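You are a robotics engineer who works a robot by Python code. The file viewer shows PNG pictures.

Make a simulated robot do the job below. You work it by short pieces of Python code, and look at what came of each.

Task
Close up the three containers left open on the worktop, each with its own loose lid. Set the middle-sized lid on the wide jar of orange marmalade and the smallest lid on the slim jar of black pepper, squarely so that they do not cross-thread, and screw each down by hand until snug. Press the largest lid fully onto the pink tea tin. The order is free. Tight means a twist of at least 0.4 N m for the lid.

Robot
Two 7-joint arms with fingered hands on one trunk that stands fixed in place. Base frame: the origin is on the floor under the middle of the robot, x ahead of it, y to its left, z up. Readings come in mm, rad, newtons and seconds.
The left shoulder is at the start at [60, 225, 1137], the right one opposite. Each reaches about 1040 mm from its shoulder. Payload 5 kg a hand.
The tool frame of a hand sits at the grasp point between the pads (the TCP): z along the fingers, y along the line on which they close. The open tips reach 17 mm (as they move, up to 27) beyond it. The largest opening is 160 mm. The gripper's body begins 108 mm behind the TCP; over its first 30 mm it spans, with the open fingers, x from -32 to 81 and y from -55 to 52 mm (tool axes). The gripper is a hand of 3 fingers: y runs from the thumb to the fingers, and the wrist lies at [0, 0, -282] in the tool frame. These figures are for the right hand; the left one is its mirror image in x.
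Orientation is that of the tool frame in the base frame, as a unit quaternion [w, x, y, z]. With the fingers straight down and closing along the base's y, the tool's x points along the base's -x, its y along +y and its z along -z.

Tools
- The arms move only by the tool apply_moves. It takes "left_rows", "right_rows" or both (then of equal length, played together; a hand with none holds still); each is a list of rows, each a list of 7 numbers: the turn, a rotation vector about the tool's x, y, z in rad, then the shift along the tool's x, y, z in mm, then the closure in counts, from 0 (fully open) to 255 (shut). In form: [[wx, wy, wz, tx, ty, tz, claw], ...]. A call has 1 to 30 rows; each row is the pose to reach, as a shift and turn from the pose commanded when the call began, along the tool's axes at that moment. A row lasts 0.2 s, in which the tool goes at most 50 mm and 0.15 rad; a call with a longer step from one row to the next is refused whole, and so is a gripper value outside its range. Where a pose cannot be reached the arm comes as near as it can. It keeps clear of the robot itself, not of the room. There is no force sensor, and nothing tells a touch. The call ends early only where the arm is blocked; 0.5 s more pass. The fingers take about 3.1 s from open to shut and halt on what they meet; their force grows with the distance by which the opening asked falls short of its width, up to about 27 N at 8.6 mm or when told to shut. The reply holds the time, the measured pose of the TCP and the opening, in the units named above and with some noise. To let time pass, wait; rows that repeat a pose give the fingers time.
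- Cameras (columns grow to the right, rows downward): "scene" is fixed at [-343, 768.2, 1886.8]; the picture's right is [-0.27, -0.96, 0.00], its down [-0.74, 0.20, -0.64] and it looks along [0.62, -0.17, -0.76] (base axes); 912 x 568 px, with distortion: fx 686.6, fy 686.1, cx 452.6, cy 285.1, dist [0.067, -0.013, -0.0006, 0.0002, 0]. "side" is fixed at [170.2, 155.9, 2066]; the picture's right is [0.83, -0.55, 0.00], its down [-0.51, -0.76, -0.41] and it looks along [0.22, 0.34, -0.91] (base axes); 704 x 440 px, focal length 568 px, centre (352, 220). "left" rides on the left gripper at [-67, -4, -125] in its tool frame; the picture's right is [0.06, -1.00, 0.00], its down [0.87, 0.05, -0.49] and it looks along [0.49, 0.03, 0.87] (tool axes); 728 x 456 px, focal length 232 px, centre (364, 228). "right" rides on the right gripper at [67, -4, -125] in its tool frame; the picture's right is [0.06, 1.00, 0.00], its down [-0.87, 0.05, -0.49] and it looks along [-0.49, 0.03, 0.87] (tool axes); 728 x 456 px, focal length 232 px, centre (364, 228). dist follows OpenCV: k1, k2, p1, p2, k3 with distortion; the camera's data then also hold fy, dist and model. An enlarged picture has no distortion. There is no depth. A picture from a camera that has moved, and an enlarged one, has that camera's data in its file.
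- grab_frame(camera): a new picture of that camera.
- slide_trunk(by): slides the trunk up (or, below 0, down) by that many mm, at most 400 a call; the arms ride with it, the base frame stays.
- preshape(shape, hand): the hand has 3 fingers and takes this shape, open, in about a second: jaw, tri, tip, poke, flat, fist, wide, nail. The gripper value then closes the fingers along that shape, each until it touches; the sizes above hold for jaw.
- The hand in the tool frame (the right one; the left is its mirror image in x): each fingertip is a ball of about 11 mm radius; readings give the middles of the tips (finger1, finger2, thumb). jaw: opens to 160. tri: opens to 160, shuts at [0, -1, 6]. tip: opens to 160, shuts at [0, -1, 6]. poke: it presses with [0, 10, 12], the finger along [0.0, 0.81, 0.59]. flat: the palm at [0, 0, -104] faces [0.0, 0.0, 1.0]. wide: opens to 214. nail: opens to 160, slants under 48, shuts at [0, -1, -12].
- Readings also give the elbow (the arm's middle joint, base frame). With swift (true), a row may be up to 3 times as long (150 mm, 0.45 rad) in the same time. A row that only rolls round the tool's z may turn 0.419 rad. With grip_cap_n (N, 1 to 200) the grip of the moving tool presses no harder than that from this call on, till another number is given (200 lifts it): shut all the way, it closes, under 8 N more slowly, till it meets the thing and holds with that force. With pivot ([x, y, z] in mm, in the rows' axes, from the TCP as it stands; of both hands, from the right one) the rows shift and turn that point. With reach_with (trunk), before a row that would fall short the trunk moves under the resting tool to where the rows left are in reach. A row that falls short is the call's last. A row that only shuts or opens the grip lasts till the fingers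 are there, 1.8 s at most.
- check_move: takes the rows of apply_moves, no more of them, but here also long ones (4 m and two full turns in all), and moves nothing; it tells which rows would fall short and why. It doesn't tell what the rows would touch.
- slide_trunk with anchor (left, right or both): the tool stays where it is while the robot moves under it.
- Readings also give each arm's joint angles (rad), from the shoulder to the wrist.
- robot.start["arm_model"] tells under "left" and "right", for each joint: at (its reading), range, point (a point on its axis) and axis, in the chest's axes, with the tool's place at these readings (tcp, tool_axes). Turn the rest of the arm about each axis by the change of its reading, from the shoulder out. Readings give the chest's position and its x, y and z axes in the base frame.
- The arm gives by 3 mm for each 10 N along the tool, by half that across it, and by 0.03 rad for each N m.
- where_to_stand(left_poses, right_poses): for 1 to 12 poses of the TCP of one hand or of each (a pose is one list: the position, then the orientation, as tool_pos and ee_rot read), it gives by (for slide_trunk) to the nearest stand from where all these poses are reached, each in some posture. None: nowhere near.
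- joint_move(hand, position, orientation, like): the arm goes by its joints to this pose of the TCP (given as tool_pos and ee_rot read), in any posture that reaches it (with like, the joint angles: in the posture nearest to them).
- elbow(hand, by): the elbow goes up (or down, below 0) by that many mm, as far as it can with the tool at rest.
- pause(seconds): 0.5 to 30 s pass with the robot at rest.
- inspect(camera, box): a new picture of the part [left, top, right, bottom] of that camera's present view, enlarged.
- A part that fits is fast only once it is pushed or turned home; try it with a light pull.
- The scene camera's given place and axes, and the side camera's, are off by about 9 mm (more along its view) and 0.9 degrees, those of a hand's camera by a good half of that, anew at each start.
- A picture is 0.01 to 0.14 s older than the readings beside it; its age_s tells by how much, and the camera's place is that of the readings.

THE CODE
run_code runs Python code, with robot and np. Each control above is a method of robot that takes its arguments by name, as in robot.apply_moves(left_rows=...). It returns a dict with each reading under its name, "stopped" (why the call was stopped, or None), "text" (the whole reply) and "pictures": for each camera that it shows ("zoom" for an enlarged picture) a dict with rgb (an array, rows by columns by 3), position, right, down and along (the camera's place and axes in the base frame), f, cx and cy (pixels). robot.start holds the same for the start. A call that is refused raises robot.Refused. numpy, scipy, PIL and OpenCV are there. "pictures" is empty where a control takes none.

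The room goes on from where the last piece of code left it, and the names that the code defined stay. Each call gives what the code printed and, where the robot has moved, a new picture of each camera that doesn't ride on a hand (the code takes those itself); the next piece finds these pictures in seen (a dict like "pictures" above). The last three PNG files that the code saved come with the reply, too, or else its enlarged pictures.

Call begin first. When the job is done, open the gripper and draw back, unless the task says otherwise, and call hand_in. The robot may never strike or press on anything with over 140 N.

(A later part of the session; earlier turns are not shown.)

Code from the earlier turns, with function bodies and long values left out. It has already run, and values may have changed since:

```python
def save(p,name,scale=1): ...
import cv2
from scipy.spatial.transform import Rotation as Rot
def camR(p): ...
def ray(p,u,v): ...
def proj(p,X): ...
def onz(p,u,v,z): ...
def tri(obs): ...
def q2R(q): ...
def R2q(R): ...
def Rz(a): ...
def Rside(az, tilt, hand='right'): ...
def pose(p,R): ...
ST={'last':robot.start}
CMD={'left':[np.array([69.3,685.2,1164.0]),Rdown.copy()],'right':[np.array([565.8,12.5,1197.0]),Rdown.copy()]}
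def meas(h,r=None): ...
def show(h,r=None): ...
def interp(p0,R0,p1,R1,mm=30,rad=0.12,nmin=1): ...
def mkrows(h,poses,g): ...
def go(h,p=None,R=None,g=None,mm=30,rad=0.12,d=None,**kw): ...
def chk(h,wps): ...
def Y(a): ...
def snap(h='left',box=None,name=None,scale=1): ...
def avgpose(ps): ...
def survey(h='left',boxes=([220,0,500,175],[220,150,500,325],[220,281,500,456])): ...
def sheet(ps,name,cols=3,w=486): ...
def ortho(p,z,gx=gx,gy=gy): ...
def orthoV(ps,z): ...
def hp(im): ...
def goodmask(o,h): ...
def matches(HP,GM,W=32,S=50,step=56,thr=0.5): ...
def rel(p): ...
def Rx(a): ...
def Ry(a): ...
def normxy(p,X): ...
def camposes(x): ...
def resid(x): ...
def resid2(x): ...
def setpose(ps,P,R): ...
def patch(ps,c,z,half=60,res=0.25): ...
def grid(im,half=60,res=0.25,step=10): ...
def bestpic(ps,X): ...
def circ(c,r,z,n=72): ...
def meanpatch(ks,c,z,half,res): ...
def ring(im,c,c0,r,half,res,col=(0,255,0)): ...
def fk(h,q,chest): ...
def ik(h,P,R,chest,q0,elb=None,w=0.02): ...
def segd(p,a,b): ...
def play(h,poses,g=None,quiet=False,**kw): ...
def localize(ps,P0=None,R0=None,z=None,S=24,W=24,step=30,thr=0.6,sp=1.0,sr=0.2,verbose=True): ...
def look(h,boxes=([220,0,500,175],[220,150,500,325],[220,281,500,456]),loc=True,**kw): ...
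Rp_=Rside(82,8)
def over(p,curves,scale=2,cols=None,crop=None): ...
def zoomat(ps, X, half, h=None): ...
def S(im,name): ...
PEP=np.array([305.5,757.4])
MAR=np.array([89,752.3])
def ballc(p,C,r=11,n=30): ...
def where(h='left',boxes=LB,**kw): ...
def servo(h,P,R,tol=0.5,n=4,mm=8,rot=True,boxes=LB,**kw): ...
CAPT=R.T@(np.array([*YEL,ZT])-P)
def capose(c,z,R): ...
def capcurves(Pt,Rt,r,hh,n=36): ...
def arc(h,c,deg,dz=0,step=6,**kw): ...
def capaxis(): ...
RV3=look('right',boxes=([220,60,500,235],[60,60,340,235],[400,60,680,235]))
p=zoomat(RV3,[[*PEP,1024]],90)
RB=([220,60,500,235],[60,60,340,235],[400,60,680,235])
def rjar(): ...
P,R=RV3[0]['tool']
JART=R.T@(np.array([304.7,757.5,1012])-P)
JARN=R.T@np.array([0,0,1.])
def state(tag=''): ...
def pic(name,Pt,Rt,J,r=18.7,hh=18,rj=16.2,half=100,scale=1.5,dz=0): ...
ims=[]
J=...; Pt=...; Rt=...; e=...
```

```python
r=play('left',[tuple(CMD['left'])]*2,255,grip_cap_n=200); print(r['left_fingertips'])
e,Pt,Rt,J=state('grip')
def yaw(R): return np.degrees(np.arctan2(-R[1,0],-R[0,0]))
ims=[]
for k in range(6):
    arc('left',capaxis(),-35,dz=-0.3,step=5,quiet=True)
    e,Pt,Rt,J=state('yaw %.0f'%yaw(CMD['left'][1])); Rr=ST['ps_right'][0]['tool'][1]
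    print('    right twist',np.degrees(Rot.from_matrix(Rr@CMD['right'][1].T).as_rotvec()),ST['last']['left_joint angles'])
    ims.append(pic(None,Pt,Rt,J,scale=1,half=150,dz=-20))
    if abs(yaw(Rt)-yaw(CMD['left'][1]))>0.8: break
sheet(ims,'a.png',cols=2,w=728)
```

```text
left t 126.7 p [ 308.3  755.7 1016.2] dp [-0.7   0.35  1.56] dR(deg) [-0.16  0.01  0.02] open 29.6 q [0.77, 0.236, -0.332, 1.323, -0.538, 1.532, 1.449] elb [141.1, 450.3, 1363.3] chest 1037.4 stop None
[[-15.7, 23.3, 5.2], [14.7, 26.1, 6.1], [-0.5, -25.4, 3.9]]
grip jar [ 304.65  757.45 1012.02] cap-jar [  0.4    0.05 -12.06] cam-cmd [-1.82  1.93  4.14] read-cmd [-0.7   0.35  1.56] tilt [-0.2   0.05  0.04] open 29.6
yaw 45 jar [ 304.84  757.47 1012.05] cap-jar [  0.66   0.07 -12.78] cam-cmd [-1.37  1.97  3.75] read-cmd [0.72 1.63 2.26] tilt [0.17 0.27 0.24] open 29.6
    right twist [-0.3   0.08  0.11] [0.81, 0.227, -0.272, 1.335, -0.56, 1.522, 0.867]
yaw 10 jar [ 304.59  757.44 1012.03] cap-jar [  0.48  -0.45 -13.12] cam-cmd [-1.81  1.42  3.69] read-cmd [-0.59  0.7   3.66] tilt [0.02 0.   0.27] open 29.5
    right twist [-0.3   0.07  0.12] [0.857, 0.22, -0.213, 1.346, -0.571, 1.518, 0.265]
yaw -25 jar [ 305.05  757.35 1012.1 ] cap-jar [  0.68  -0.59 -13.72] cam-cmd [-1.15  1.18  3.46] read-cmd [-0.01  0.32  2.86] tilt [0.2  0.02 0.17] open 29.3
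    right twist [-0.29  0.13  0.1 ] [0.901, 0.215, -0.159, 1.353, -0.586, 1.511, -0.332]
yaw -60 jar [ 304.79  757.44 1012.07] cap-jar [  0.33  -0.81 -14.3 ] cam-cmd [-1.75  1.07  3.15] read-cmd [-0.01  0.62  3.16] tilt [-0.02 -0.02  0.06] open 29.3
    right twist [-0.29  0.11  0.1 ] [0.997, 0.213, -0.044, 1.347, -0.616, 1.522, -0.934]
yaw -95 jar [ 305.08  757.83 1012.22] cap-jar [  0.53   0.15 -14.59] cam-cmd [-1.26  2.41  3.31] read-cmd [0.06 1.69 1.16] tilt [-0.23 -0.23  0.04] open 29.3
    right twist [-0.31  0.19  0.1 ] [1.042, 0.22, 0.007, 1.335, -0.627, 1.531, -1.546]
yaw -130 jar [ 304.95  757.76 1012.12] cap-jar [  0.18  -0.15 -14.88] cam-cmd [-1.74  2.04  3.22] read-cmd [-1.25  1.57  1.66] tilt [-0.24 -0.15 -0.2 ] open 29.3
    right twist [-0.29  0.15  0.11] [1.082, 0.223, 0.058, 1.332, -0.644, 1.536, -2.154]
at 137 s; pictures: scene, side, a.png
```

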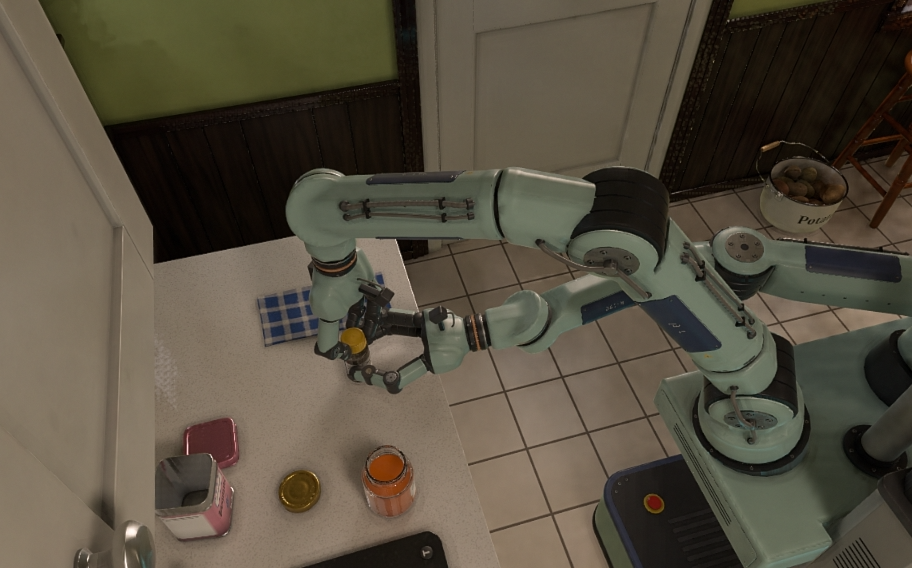

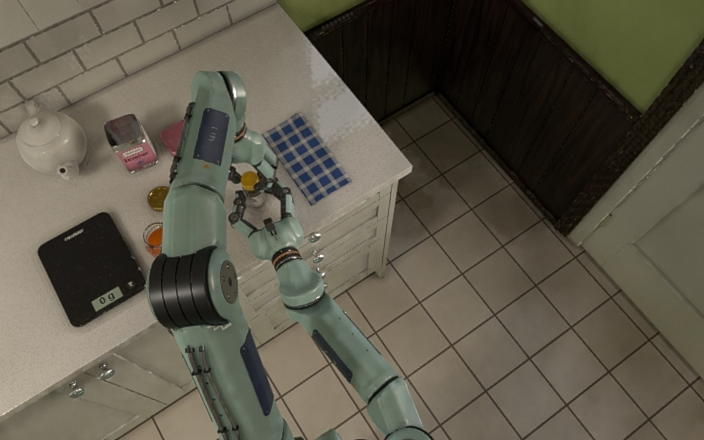

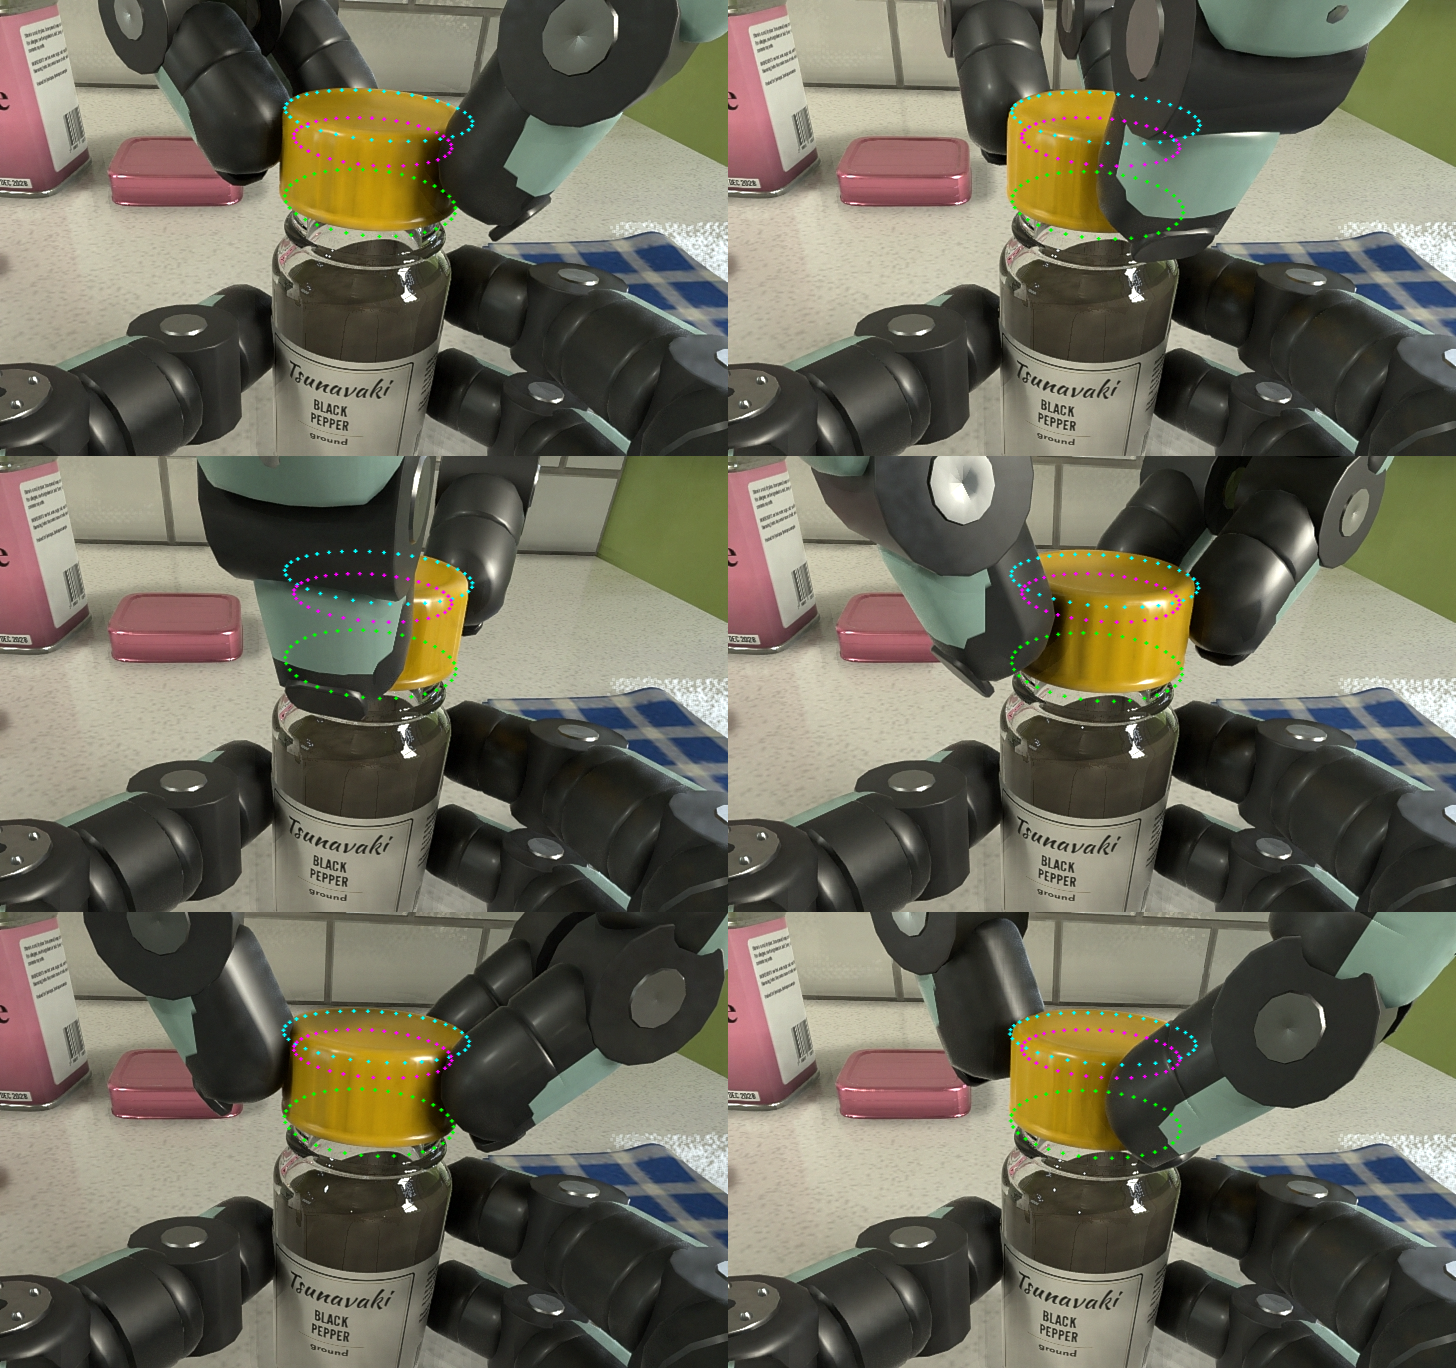

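```python
def capz(J,r=18.7,col='yellow',half=100):
    # height of the lower front edge of the cap, from the right camera
    p=zoomat(ST['ps_right'],[J+[0,0,-8]],half); o=p['position']; d=(o-J)[:2]; a0=np.arctan2(d[1],d[0]); out=[]
    im=cv2.GaussianBlur(np.asarray(p['rgb']).astype('float32'),(0,0),1); f=(im[...,0]-im[...,2])/(im.sum(2)+10)
    for a in np.radians([-40,-20,0,20,40])+a0:
        zs=np.arange(J[2]-25,J[2]+3,0.05); uv=proj(p,np.c_[np.full(len(zs),J[0]+r*np.cos(a)),np.full(len(zs),J[1]+r*np.sin(a)),zs]).astype('float32')-.5
        s=cv2.remap(f,uv[None,:,0],uv[None,:,1],cv2.INTER_LINEAR)[0]; k=np.nonzero(np.convolve(s>0.27,np.ones(20),'full')[19:]>=20)[0]
        out.append(zs[k[0]]-J[2] if len(k) else np.nan)
    return np.array(out),p
print(capz(J)[0])
go('left',d=(0,0,1),g=255,quiet=True)
r=go('left',g=165); e,Pt,Rt,J=state('open'); print(capz(J)[0])
go('left',d=(0,0,1.0),quiet=True)
arc('left',capaxis(),210,step=8)
e,Pt,Rt,J=state('back'); zz,p=capz(J); print(zz); save(p,'a.png',1.5)
```

```text
[-12.8 -12.9 -13.    nan   nan]
left t 139.1 p [ 303.9  758.8 1014.6] dp [-1.25  1.97  0.76] dR(deg) [-0.26  0.01  0.05] open 57.4 q [1.08, 0.223, 0.058, 1.332, -0.646, 1.536, -2.15] elb [124.4, 458.2, 1360.2] chest 1036.7 stop None
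open jar [ 304.37  757.58 1012.04] cap-jar [  0.78   0.36 -14.68] cam-cmd [-1.73  2.37  2.34] read-cmd [-1.25  1.97  0.76] tilt [-0.17 -0.08 -0.05] open 57.4
[-13.45 -13.45 -13.45 -13.6  -11.35]
left t 145.4 p [ 311.2  757.8 1015.6] dp [2.2  2.45 0.76] dR(deg) [-0.1  -0.24  0.34] open 57.1 q [0.77, 0.236, -0.333, 1.328, -0.531, 1.524, 1.456] elb [143.9, 449.9, 1362.6] chest 1037.1 stop None
back jar [ 304.63  757.56 1012.03] cap-jar [  0.78   0.24 -13.7 ] cam-cmd [-1.47  2.24  2.31] read-cmd [2.2  2.45 0.76] tilt [-0.14 -0.13  0.32] open 57.1
[-13.4  -13.4  -13.45 -13.8  -13.9 ]
at 145 s; pictures: scene, side, a.png
```

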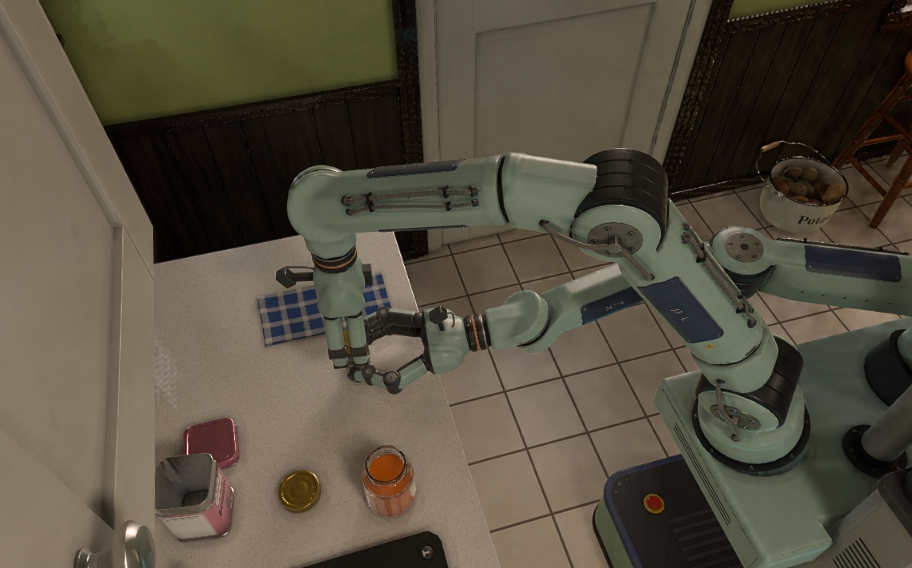

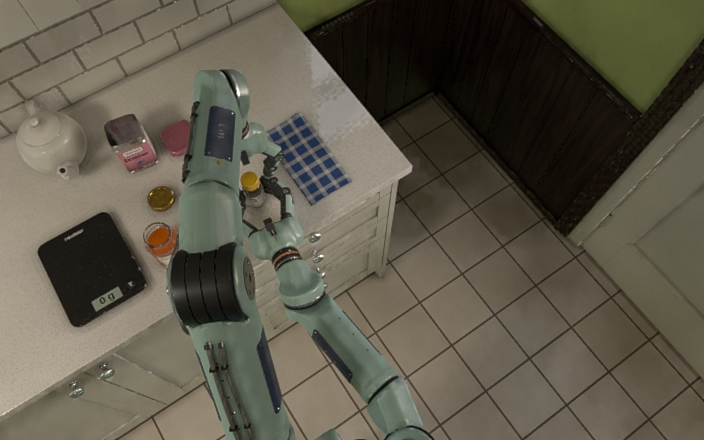

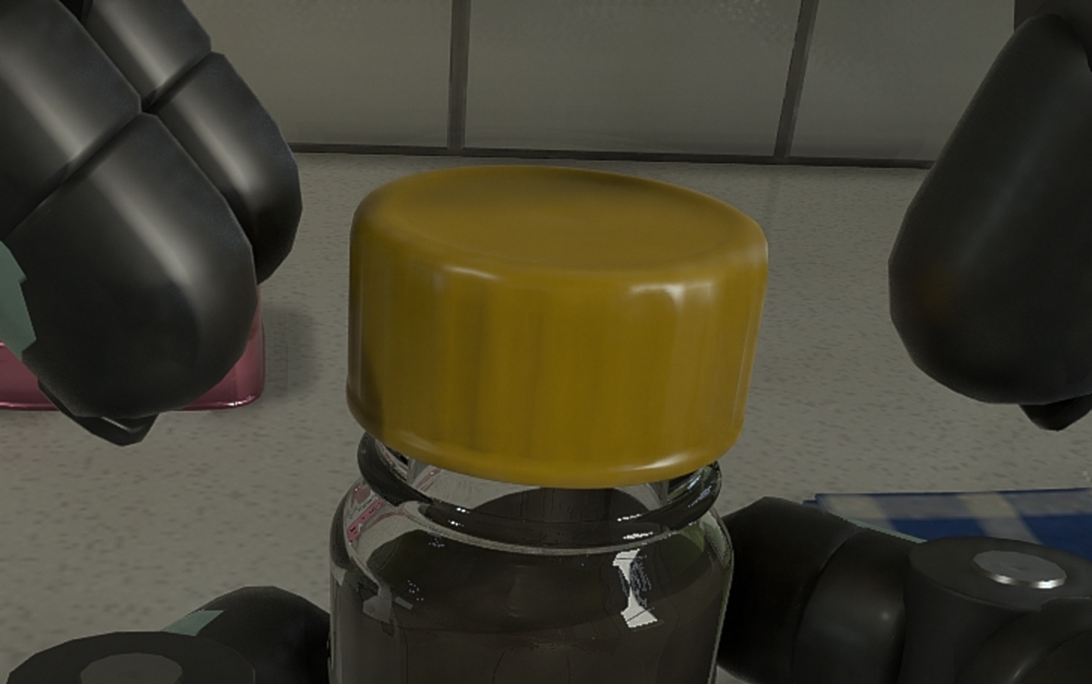

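```python
go('left',d=(-e[0],-e[1],-1.5),quiet=True)
play('left',[tuple(CMD['left'])]*2,255,grip_cap_n=6,quiet=True)
r=play('left',[tuple(CMD['left'])]*2,255,grip_cap_n=200); print(r['left_fingertips'])
e,Pt,Rt,J=state('grip'); ims=[]
def turnstep(deg,dz,**kw):
    arc('left',capaxis(),deg,dz=dz,step=4,quiet=True)
    e,Pt,Rt,J=state('yaw %.0f'%yaw(CMD['left'][1])); Rr=ST['ps_right'][0]['tool'][1]
    lag=(yaw(Rt)-yaw(CMD['left'][1])+180)%360-180
    print('    LAG %.2f'%lag,'right twist',np.degrees(Rot.from_matrix(Rr@CMD['right'][1].T).as_rotvec()),'tips',ST['last']['left_fingertips'])
    return lag,e,Pt,Rt,J
for k in range(8):
    lag,e,Pt,Rt,J=turnstep(-24,-0.2); print('    capz',capz(J)[0])
    ims.append(pic(None,Pt,Rt,J,scale=1,half=150,dz=-20))
    if lag>0.8: break
sheet(ims,'a.png',cols=2,w=728)
```

```text
left t 148.8 p [ 310.   756.7 1012.6] dp [ 1.78  1.6  -0.74] dR(deg) [-0.25 -0.06  0.02] open 30.6 q [0.771, 0.234, -0.333, 1.339, -0.529, 1.515, 1.454] elb [142.3, 450.0, 1363.1] chest 1037.1 stop None
[[-15.0, 23.8, 6.2], [14.5, 25.0, 6.6], [0.2, -25.9, 3.9]]
grip jar [ 304.31  757.65 1012.09] cap-jar [ -0.2   -0.81 -16.06] cam-cmd [-1.98  1.52  1.51] read-cmd [ 1.78  1.6  -0.74] tilt [-0.17 -0.05  0.04] open 30.6
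yaw 56 jar [ 304.61  757.76 1012.14] cap-jar [ -0.06   0.02 -16.42] cam-cmd [-1.54  2.45  1.39] read-cmd [ 2.36  2.34 -0.74] tilt [-0.03  0.32  0.25] open 30.6
    LAG 0.25 right twist [-0.32 -0.04  0.11] tips [[-15.0, 23.8, 6.2], [14.5, 25.0, 6.6], [0.2, -25.9, 3.9]]
    capz [-13.2  -13.1  -13.1  -13.3  -11.45]
yaw 32 jar [ 304.71  757.8  1012.49] cap-jar [ -0.71  -0.52 -16.4 ] cam-cmd [-2.1   1.96  1.96] read-cmd [0.05 2.   0.66] tilt [-0.15 -0.06  0.39] open 30.6
    LAG 0.39 right twist [-0.34 -0.12 -0.32] tips [[-15.0, 23.8, 6.2], [15.1, 23.8, 6.4], [0.2, -25.9, 3.9]]
    capz [-14.05 -13.85 -14.   -13.85 -13.95]
yaw 8 jar [ 305.45  757.83 1012.24] cap-jar [ -1.94  -0.64 -16.6 ] cam-cmd [-2.59  1.87  1.71] read-cmd [-0.74  1.26  1.16] tilt [ 0.22 -0.19  1.11] open 30.6
    LAG 1.11 right twist [-0.4   0.03 -0.85] tips [[-15.0, 23.8, 6.2], [15.1, 23.8, 6.4], [0.2, -25.9, 3.9]]
    capz [-15.1 -14.7   nan   nan   nan]
at 154 s; pictures: scene, side, a.png
```

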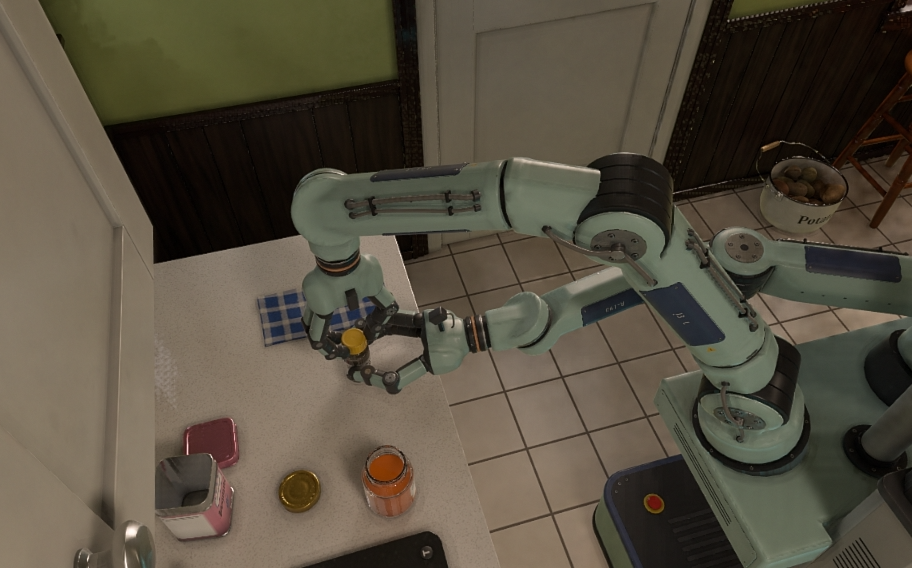

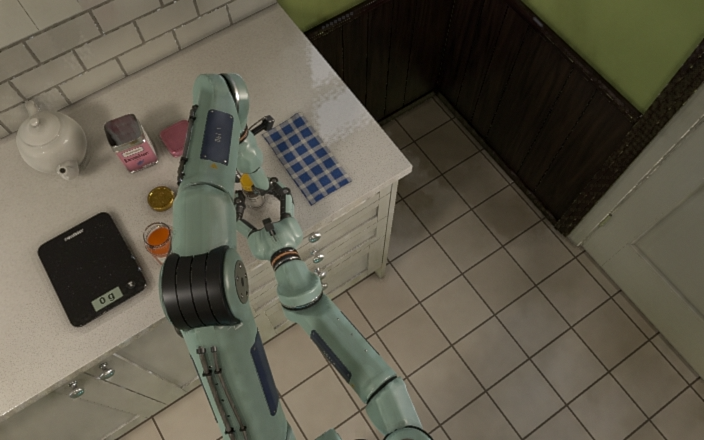

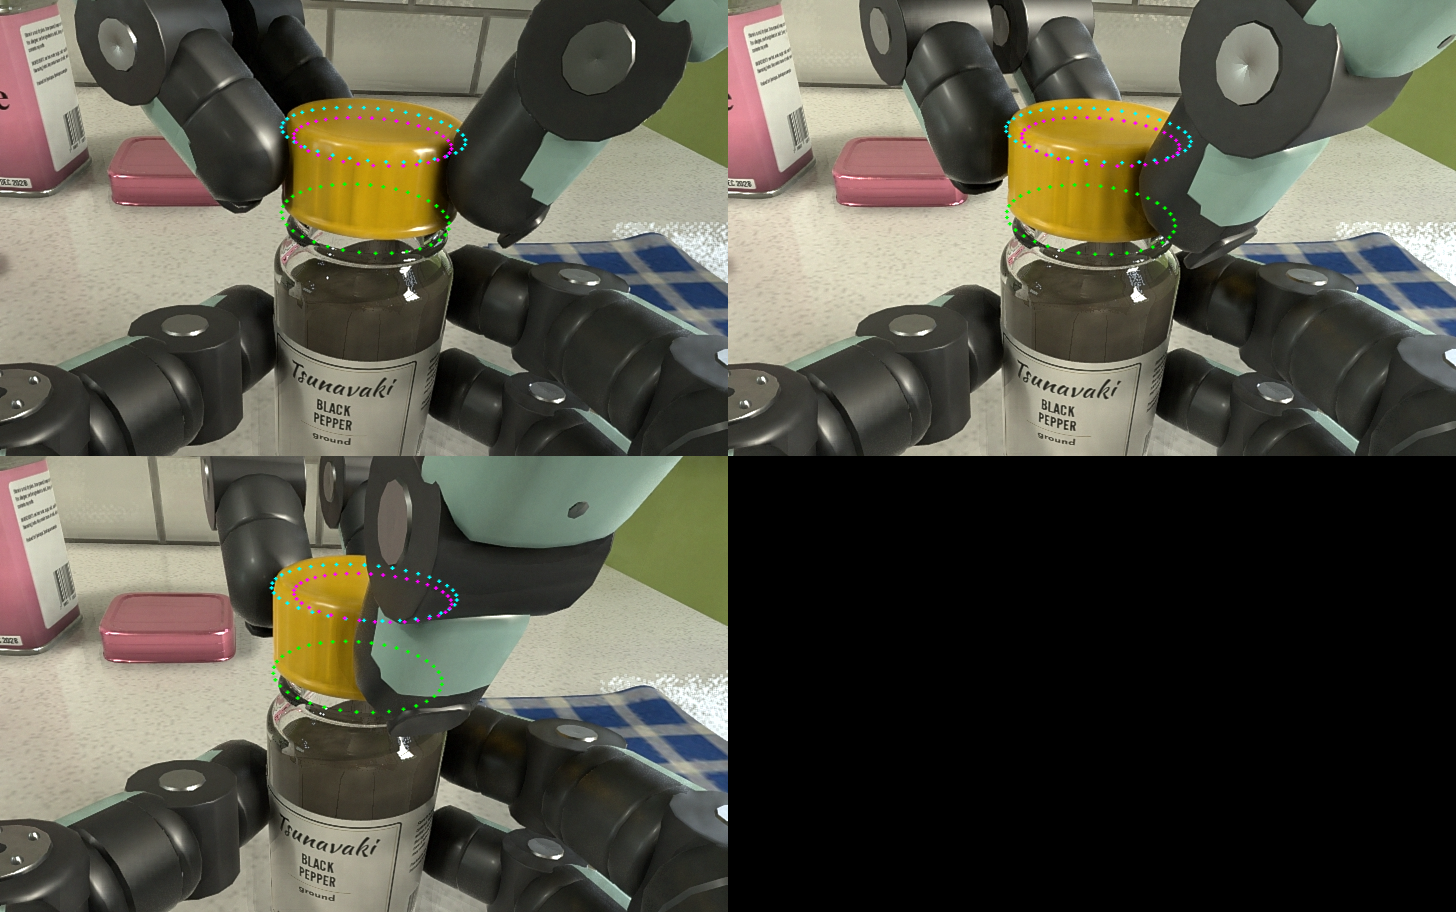

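```python
ims=[]
for k in range(3):
    lag,e,Pt,Rt,J=turnstep(-4,0); ims.append(pic(None,Pt,Rt,J,scale=1,half=150,dz=-20)); print(ST['last']['right_fingertips'],ST['last']['right_opening'])
    if lag>1.45: break
sheet(ims,'a.png',cols=2,w=728)
```

```text
yaw 4 jar [ 305.35  757.88 1012.51] cap-jar [ -2.06  -0.59 -16.58] cam-cmd [-2.81  1.96  2.  ] read-cmd [-0.89  1.59  1.56] tilt [-0.04  0.01  1.  ] open 30.6
    LAG 1.00 right twist [-0.43  0.06 -0.83] tips [[-15.0, 23.8, 6.2], [15.1, 23.8, 6.4], [0.2, -25.9, 3.9]]
[[15.8, 27.2, 4.4], [-15.0, 26.6, 5.2], [0.2, -30.4, 4.2]] 36.2
yaw 0 jar [ 305.59  758.08 1013.01] cap-jar [ -1.97  -0.47 -16.53] cam-cmd [-2.47  2.29  2.56] read-cmd [-0.04  2.4   1.26] tilt [0.2  0.01 1.38] open 30.5
    LAG 1.38 right twist [-0.21  0.02 -0.98] tips [[-14.6, 25.4, 6.2], [15.2, 23.0, 7.0], [0.2, -25.9, 3.9]]
[[15.8, 27.2, 4.4], [-15.0, 26.6, 5.2], [0.2, -30.4, 4.2]] 36.0
yaw -4 jar [ 304.72  758.19 1012.74] cap-jar [ -1.18  -2.04 -16.58] cam-cmd [-2.56  0.82  2.25] read-cmd [-0.39  0.81  1.36] tilt [ 0.2  -0.02  0.99] open 30.6
    LAG 0.99 right twist [-0.13  0.01 -0.81] tips [[-14.6, 25.4, 6.2], [14.9, 23.9, 6.2], [0.2, -25.9, 3.9]]
[[15.8, 27.2, 4.4], [-14.7, 28.2, 7.0], [-0.3, -29.3, 5.1]] 35.2
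at 156 s; pictures: scene, side, a.png
```

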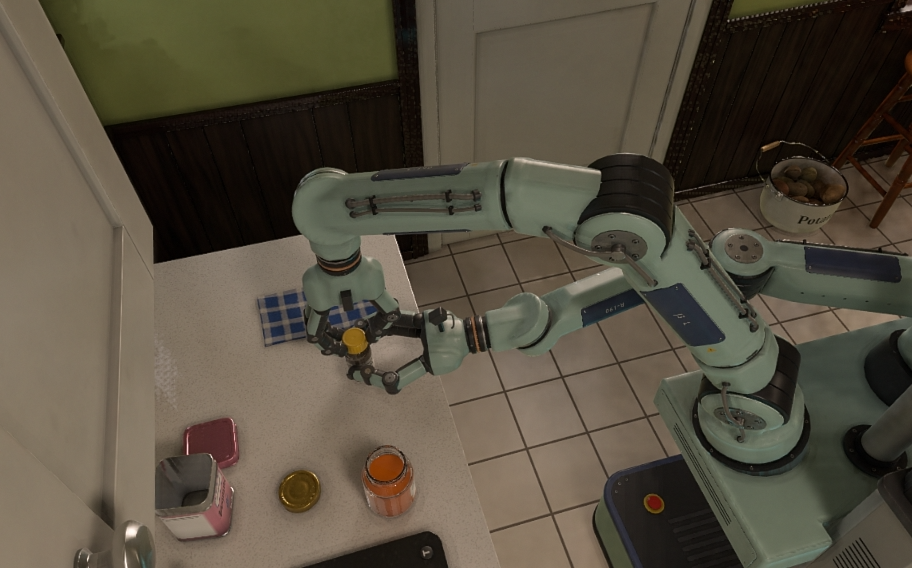

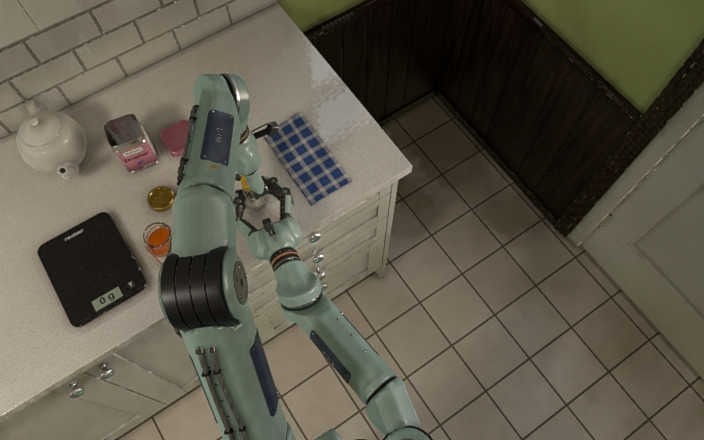

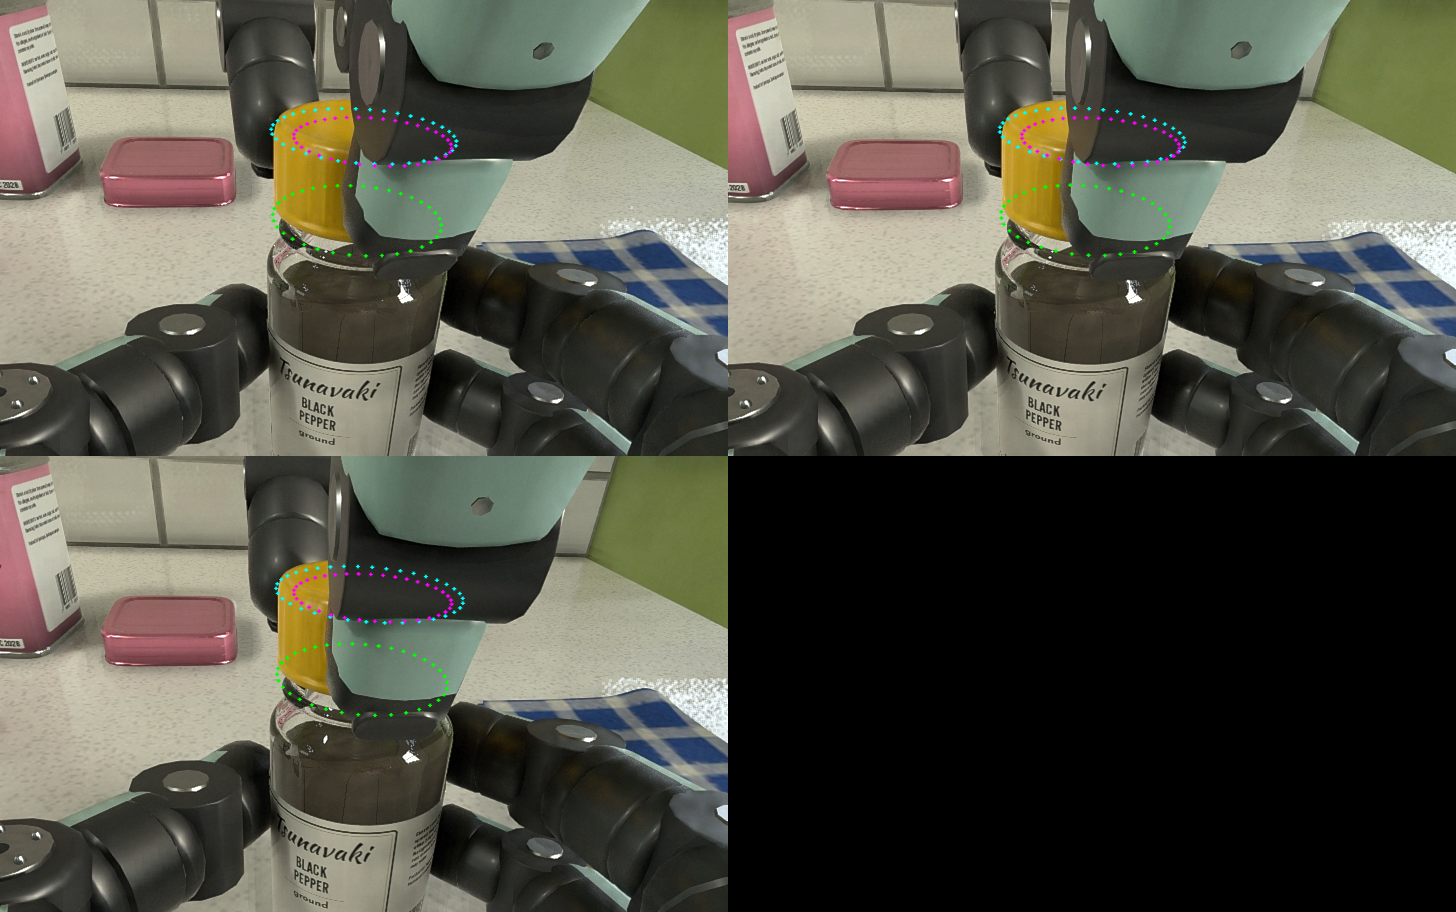

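```python
arc('left',capaxis(),1.5,step=1,quiet=True); e,Pt,Rt,J=state('eased')
r=go('right',g=160); e,Pt,Rt,J=state('right open')
B0=Pt.copy()
def jarpic(name=None,c=PEP,half=170,scale=1):
    p=zoomat(ST['ps_right'],[[*c,968]],half); im=over(p,[circ(c,20.5,916,36),circ(c,21,980,36)],scale)
    if name: S(im,name)
    return im
ims=[jarpic()]
go('left',d=(0,0,6),mm=2,quiet=True); e,Pt,Rt,J=state('lift'); ims.append(jarpic())
sheet(ims,'a.png',cols=2,w=728); print(B0,Pt)
```

```text
eased jar [ 304.5   757.94 1012.27] cap-jar [ -1.22  -1.85 -16.62] cam-cmd [-2.82  0.77  1.73] read-cmd [-1.65 -0.49  0.26] tilt [-0.42 -0.03  0.39] open 30.6
right t 158.3 p [306.7 754.  958.1] dp [-0.13  0.79  1.54] dR(deg) [ 0.01 -0.03  0.13] open 60.2 q [-0.913, 1.861, 1.222, 0.73, 0.347, -0.278, -0.084] elb [262.4, 123.2, 1030.8] chest 1037.1 stop None
right open jar [ 304.58  757.23 1011.98] cap-jar [ -1.5    0.06 -15.83] cam-cmd [-3.02  1.96  2.23] read-cmd [-1.75  1.61  0.36] tilt [-0.2  -0.02 -0.24] open 30.9
lift jar [ 304.51  757.27 1012.06] cap-jar [-1.7  -0.86 -9.59] cam-cmd [-3.28  1.08  2.55] read-cmd [-1.95  0.41  2.16] tilt [-0.23 -0.01 -0.23] open 30.9
[ 303.12  755.22 1014.98] [ 302.85  754.35 1021.3 ]
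at 160 s; pictures: scene, side, a.png
```

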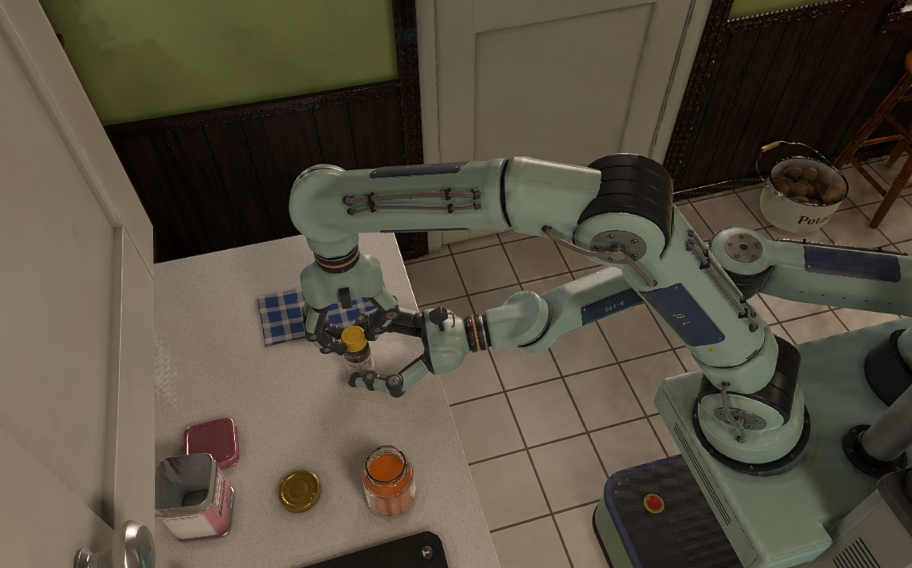

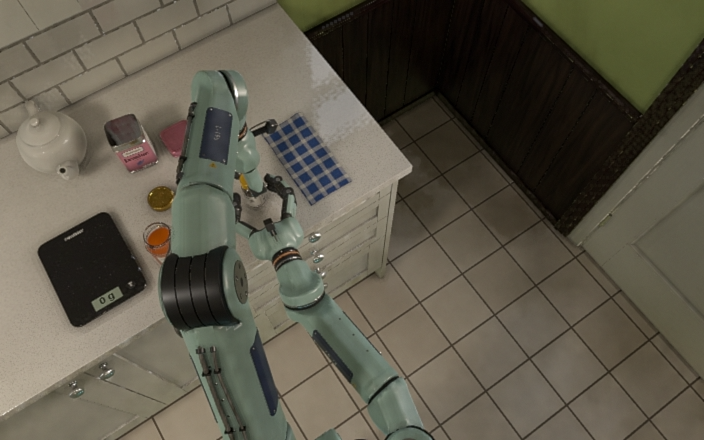

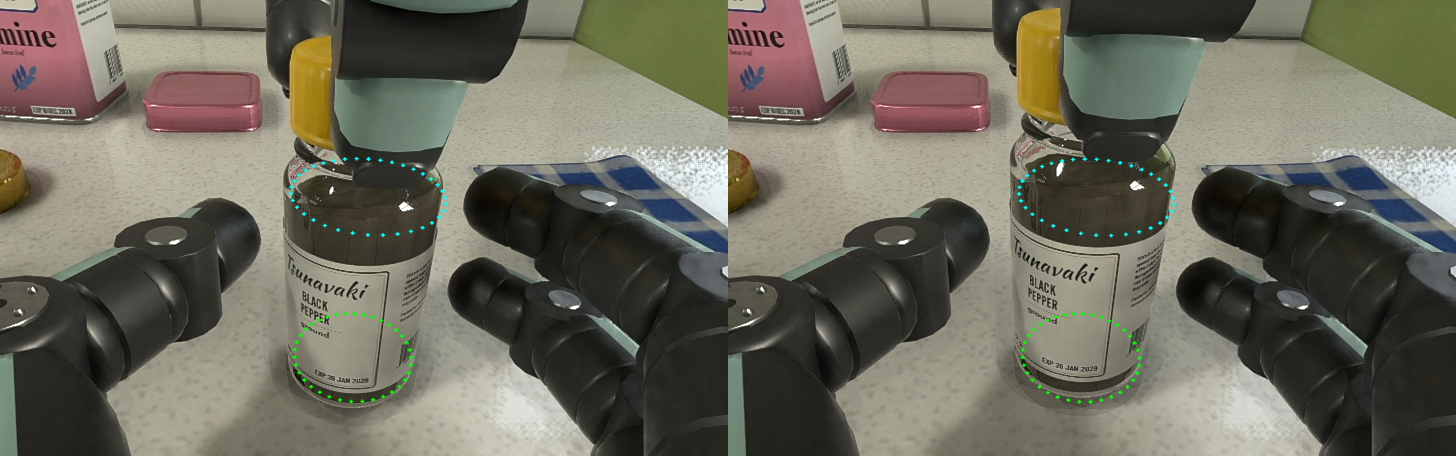

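```python
arc('left',capaxis(),14,step=4,quiet=True)
go('left',d=(1.5,1.5,-4),mm=2,quiet=True)
Pt,Rt=where(); go('left',d=(0,0,(B0[2]-0.6)-Pt[2]),mm=1,quiet=True); Pt,Rt=where(); print(Pt,B0)
play('left',[tuple(CMD['left'])]*2,255,grip_cap_n=5,quiet=True)
go('left',g=150)
go('left',d=(0,0,50),mm=15)
where('right',RB); jarpic('a.png',scale=1.5,half=150)
zz,p=capz(np.array([*PEP,1012])); print(zz); save(p,'b.png',1.5)
```

```text
[ 305.65  756.13 1014.26] [ 303.12  755.22 1014.98]
left t 165.2 p [ 307.2  754.6 1012.3] dp [-0.96 -0.17 -0.62] dR(deg) [ 0.01 -0.11 -0.25] open 65.1 q [0.899, 0.22, -0.164, 1.347, -0.579, 1.511, 0.293] elb [132.2, 451.8, 1360.4] chest 1036.8 stop None
left t 166.4 p [ 307.6  755.2 1063.4] dp [-0.56  0.43  0.48] dR(deg) [ 0.01 -0.11 -0.25] open 65.4 q [0.874, 0.201, -0.171, 1.237, -0.651, 1.679, 0.223] elb [128.6, 445.6, 1366.5] chest 1036.8 stop None
[-14.   -14.05 -14.15 -14.3  -12.25]
at 166 s; pictures: scene, side, a.png, b.png
```

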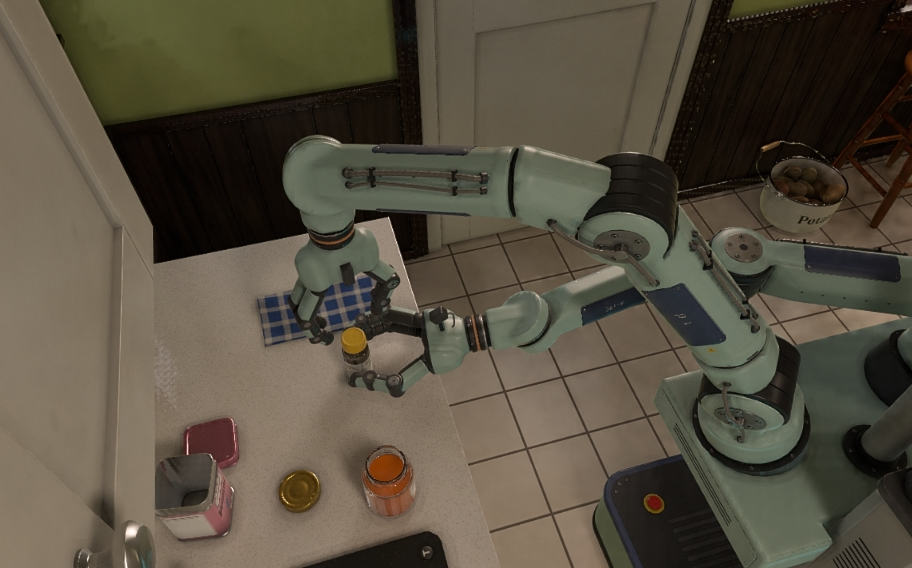

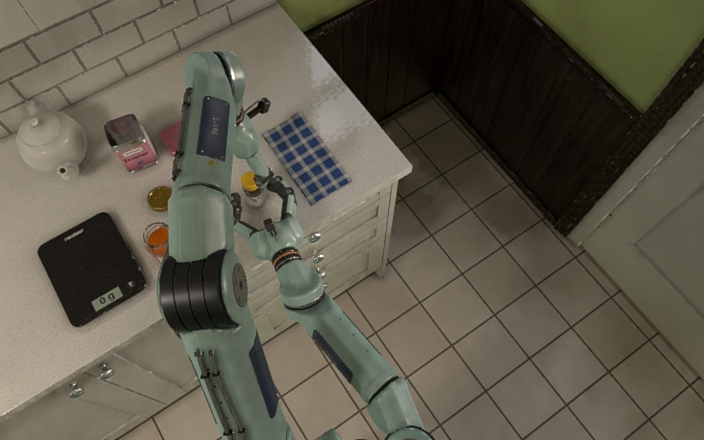

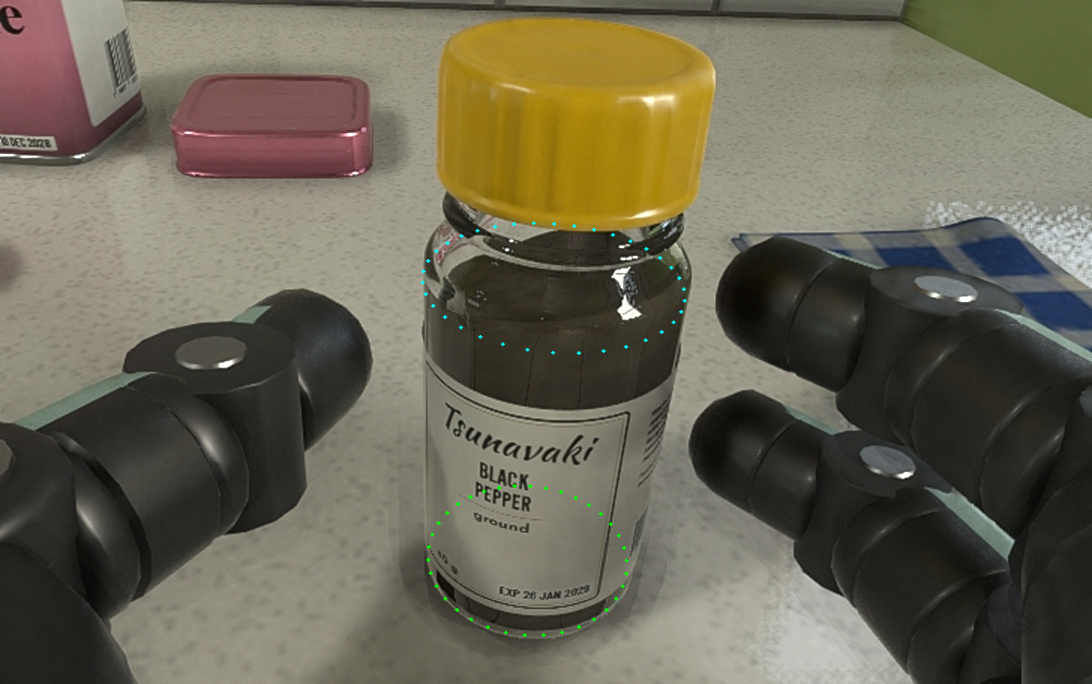

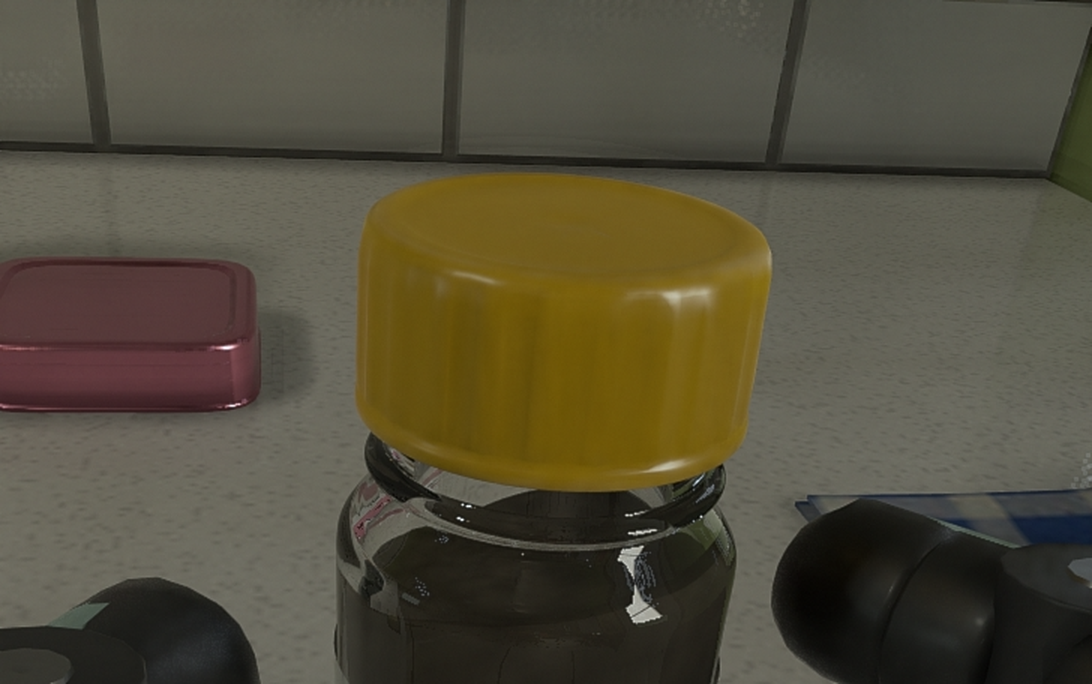

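```python
go('left',(230,800,1090),Y(45))
go('right',d=-60*Rp_[:,2],mm=15,quiet=True); go('right',d=-80*Rp_[:,2],mm=25,g=85)
Rm_=Rside(108,8); Tm=np.array([*MAR,956])-4*Rm_[:,2]+0.7*Rm_[:,1]
chk('right',[(Tm-140*Rm_[:,2],Rm_),(Tm-60*Rm_[:,2],Rm_),(Tm,Rm_)])
go('right',Tm-140*Rm_[:,2],Rm_,mm=20)
go('right',Tm-70*Rm_[:,2],Rm_,mm=15)
Pt,Rt=where('right',RB); print(Pt-CMD['right'][0],np.degrees(Rot.from_matrix(Rt@Rm_.T).as_rotvec()))
save(ST['ps_right'][0],'a.png',1.5)
p=zoomat(ST['ps_right'],[[*MAR,965]],140); S(over(p,[circ(MAR,26.8,1015,48),circ(MAR,34.5,916,48),circ(MAR,34.5,980,48)],1.5),'b.png')
```

```text
left t 167.9 p [ 230.   801.5 1092.9] dp [0.  1.5 2.9] dR(deg) [0.11 0.04 0.18] open 65.5 q [0.972, 0.232, -0.305, 1.075, -0.613, 1.826, 0.524] elb [121.6, 464.5, 1356.4] chest 1036.8 stop None
right t 170.6 p [288.4 615.1 975.7] dp [ 0.86 -0.82 -0.34] dR(deg) [ 0.17 -0.11  0.07] open 102.3 q [-0.485, 1.794, 1.265, 1.552, 0.377, -0.766, 0.014] elb [389.2, 10.9, 1016.1] chest 1036.6 stop None
every row is in reach
right fingertips at the last pose, as now bent (base frame): [[148.0, 776.0, 971.0], [150.0, 772.0, 941.0], [28.0, 733.0, 956.0]]
right t 173.3 p [133.2 617.2 974.2] dp [-0.53  0.3  -1.84] dR(deg) [ 0.12 -0.1   0.12] open 104.8 q [-0.574, 1.73, 1.187, 1.534, 0.319, -0.276, -0.117] elb [371.1, 31.9, 1044.4] chest 1035.8 stop None
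right t 174.8 p [112.  682.5 968.3] dp [-0.31 -0.32  2.  ] dR(deg) [ 0.11 -0.08  0.35] open 104.8 q [-0.759, 1.78, 1.185, 1.248, 0.298, -0.157, -0.127] elb [316.4, 85.5, 1042.2] chest 1035.8 stop None
[1.47 1.12 1.93] [ 0.06 -0.11  0.32]
at 175 s; pictures: scene, side, a.png, b.png
```

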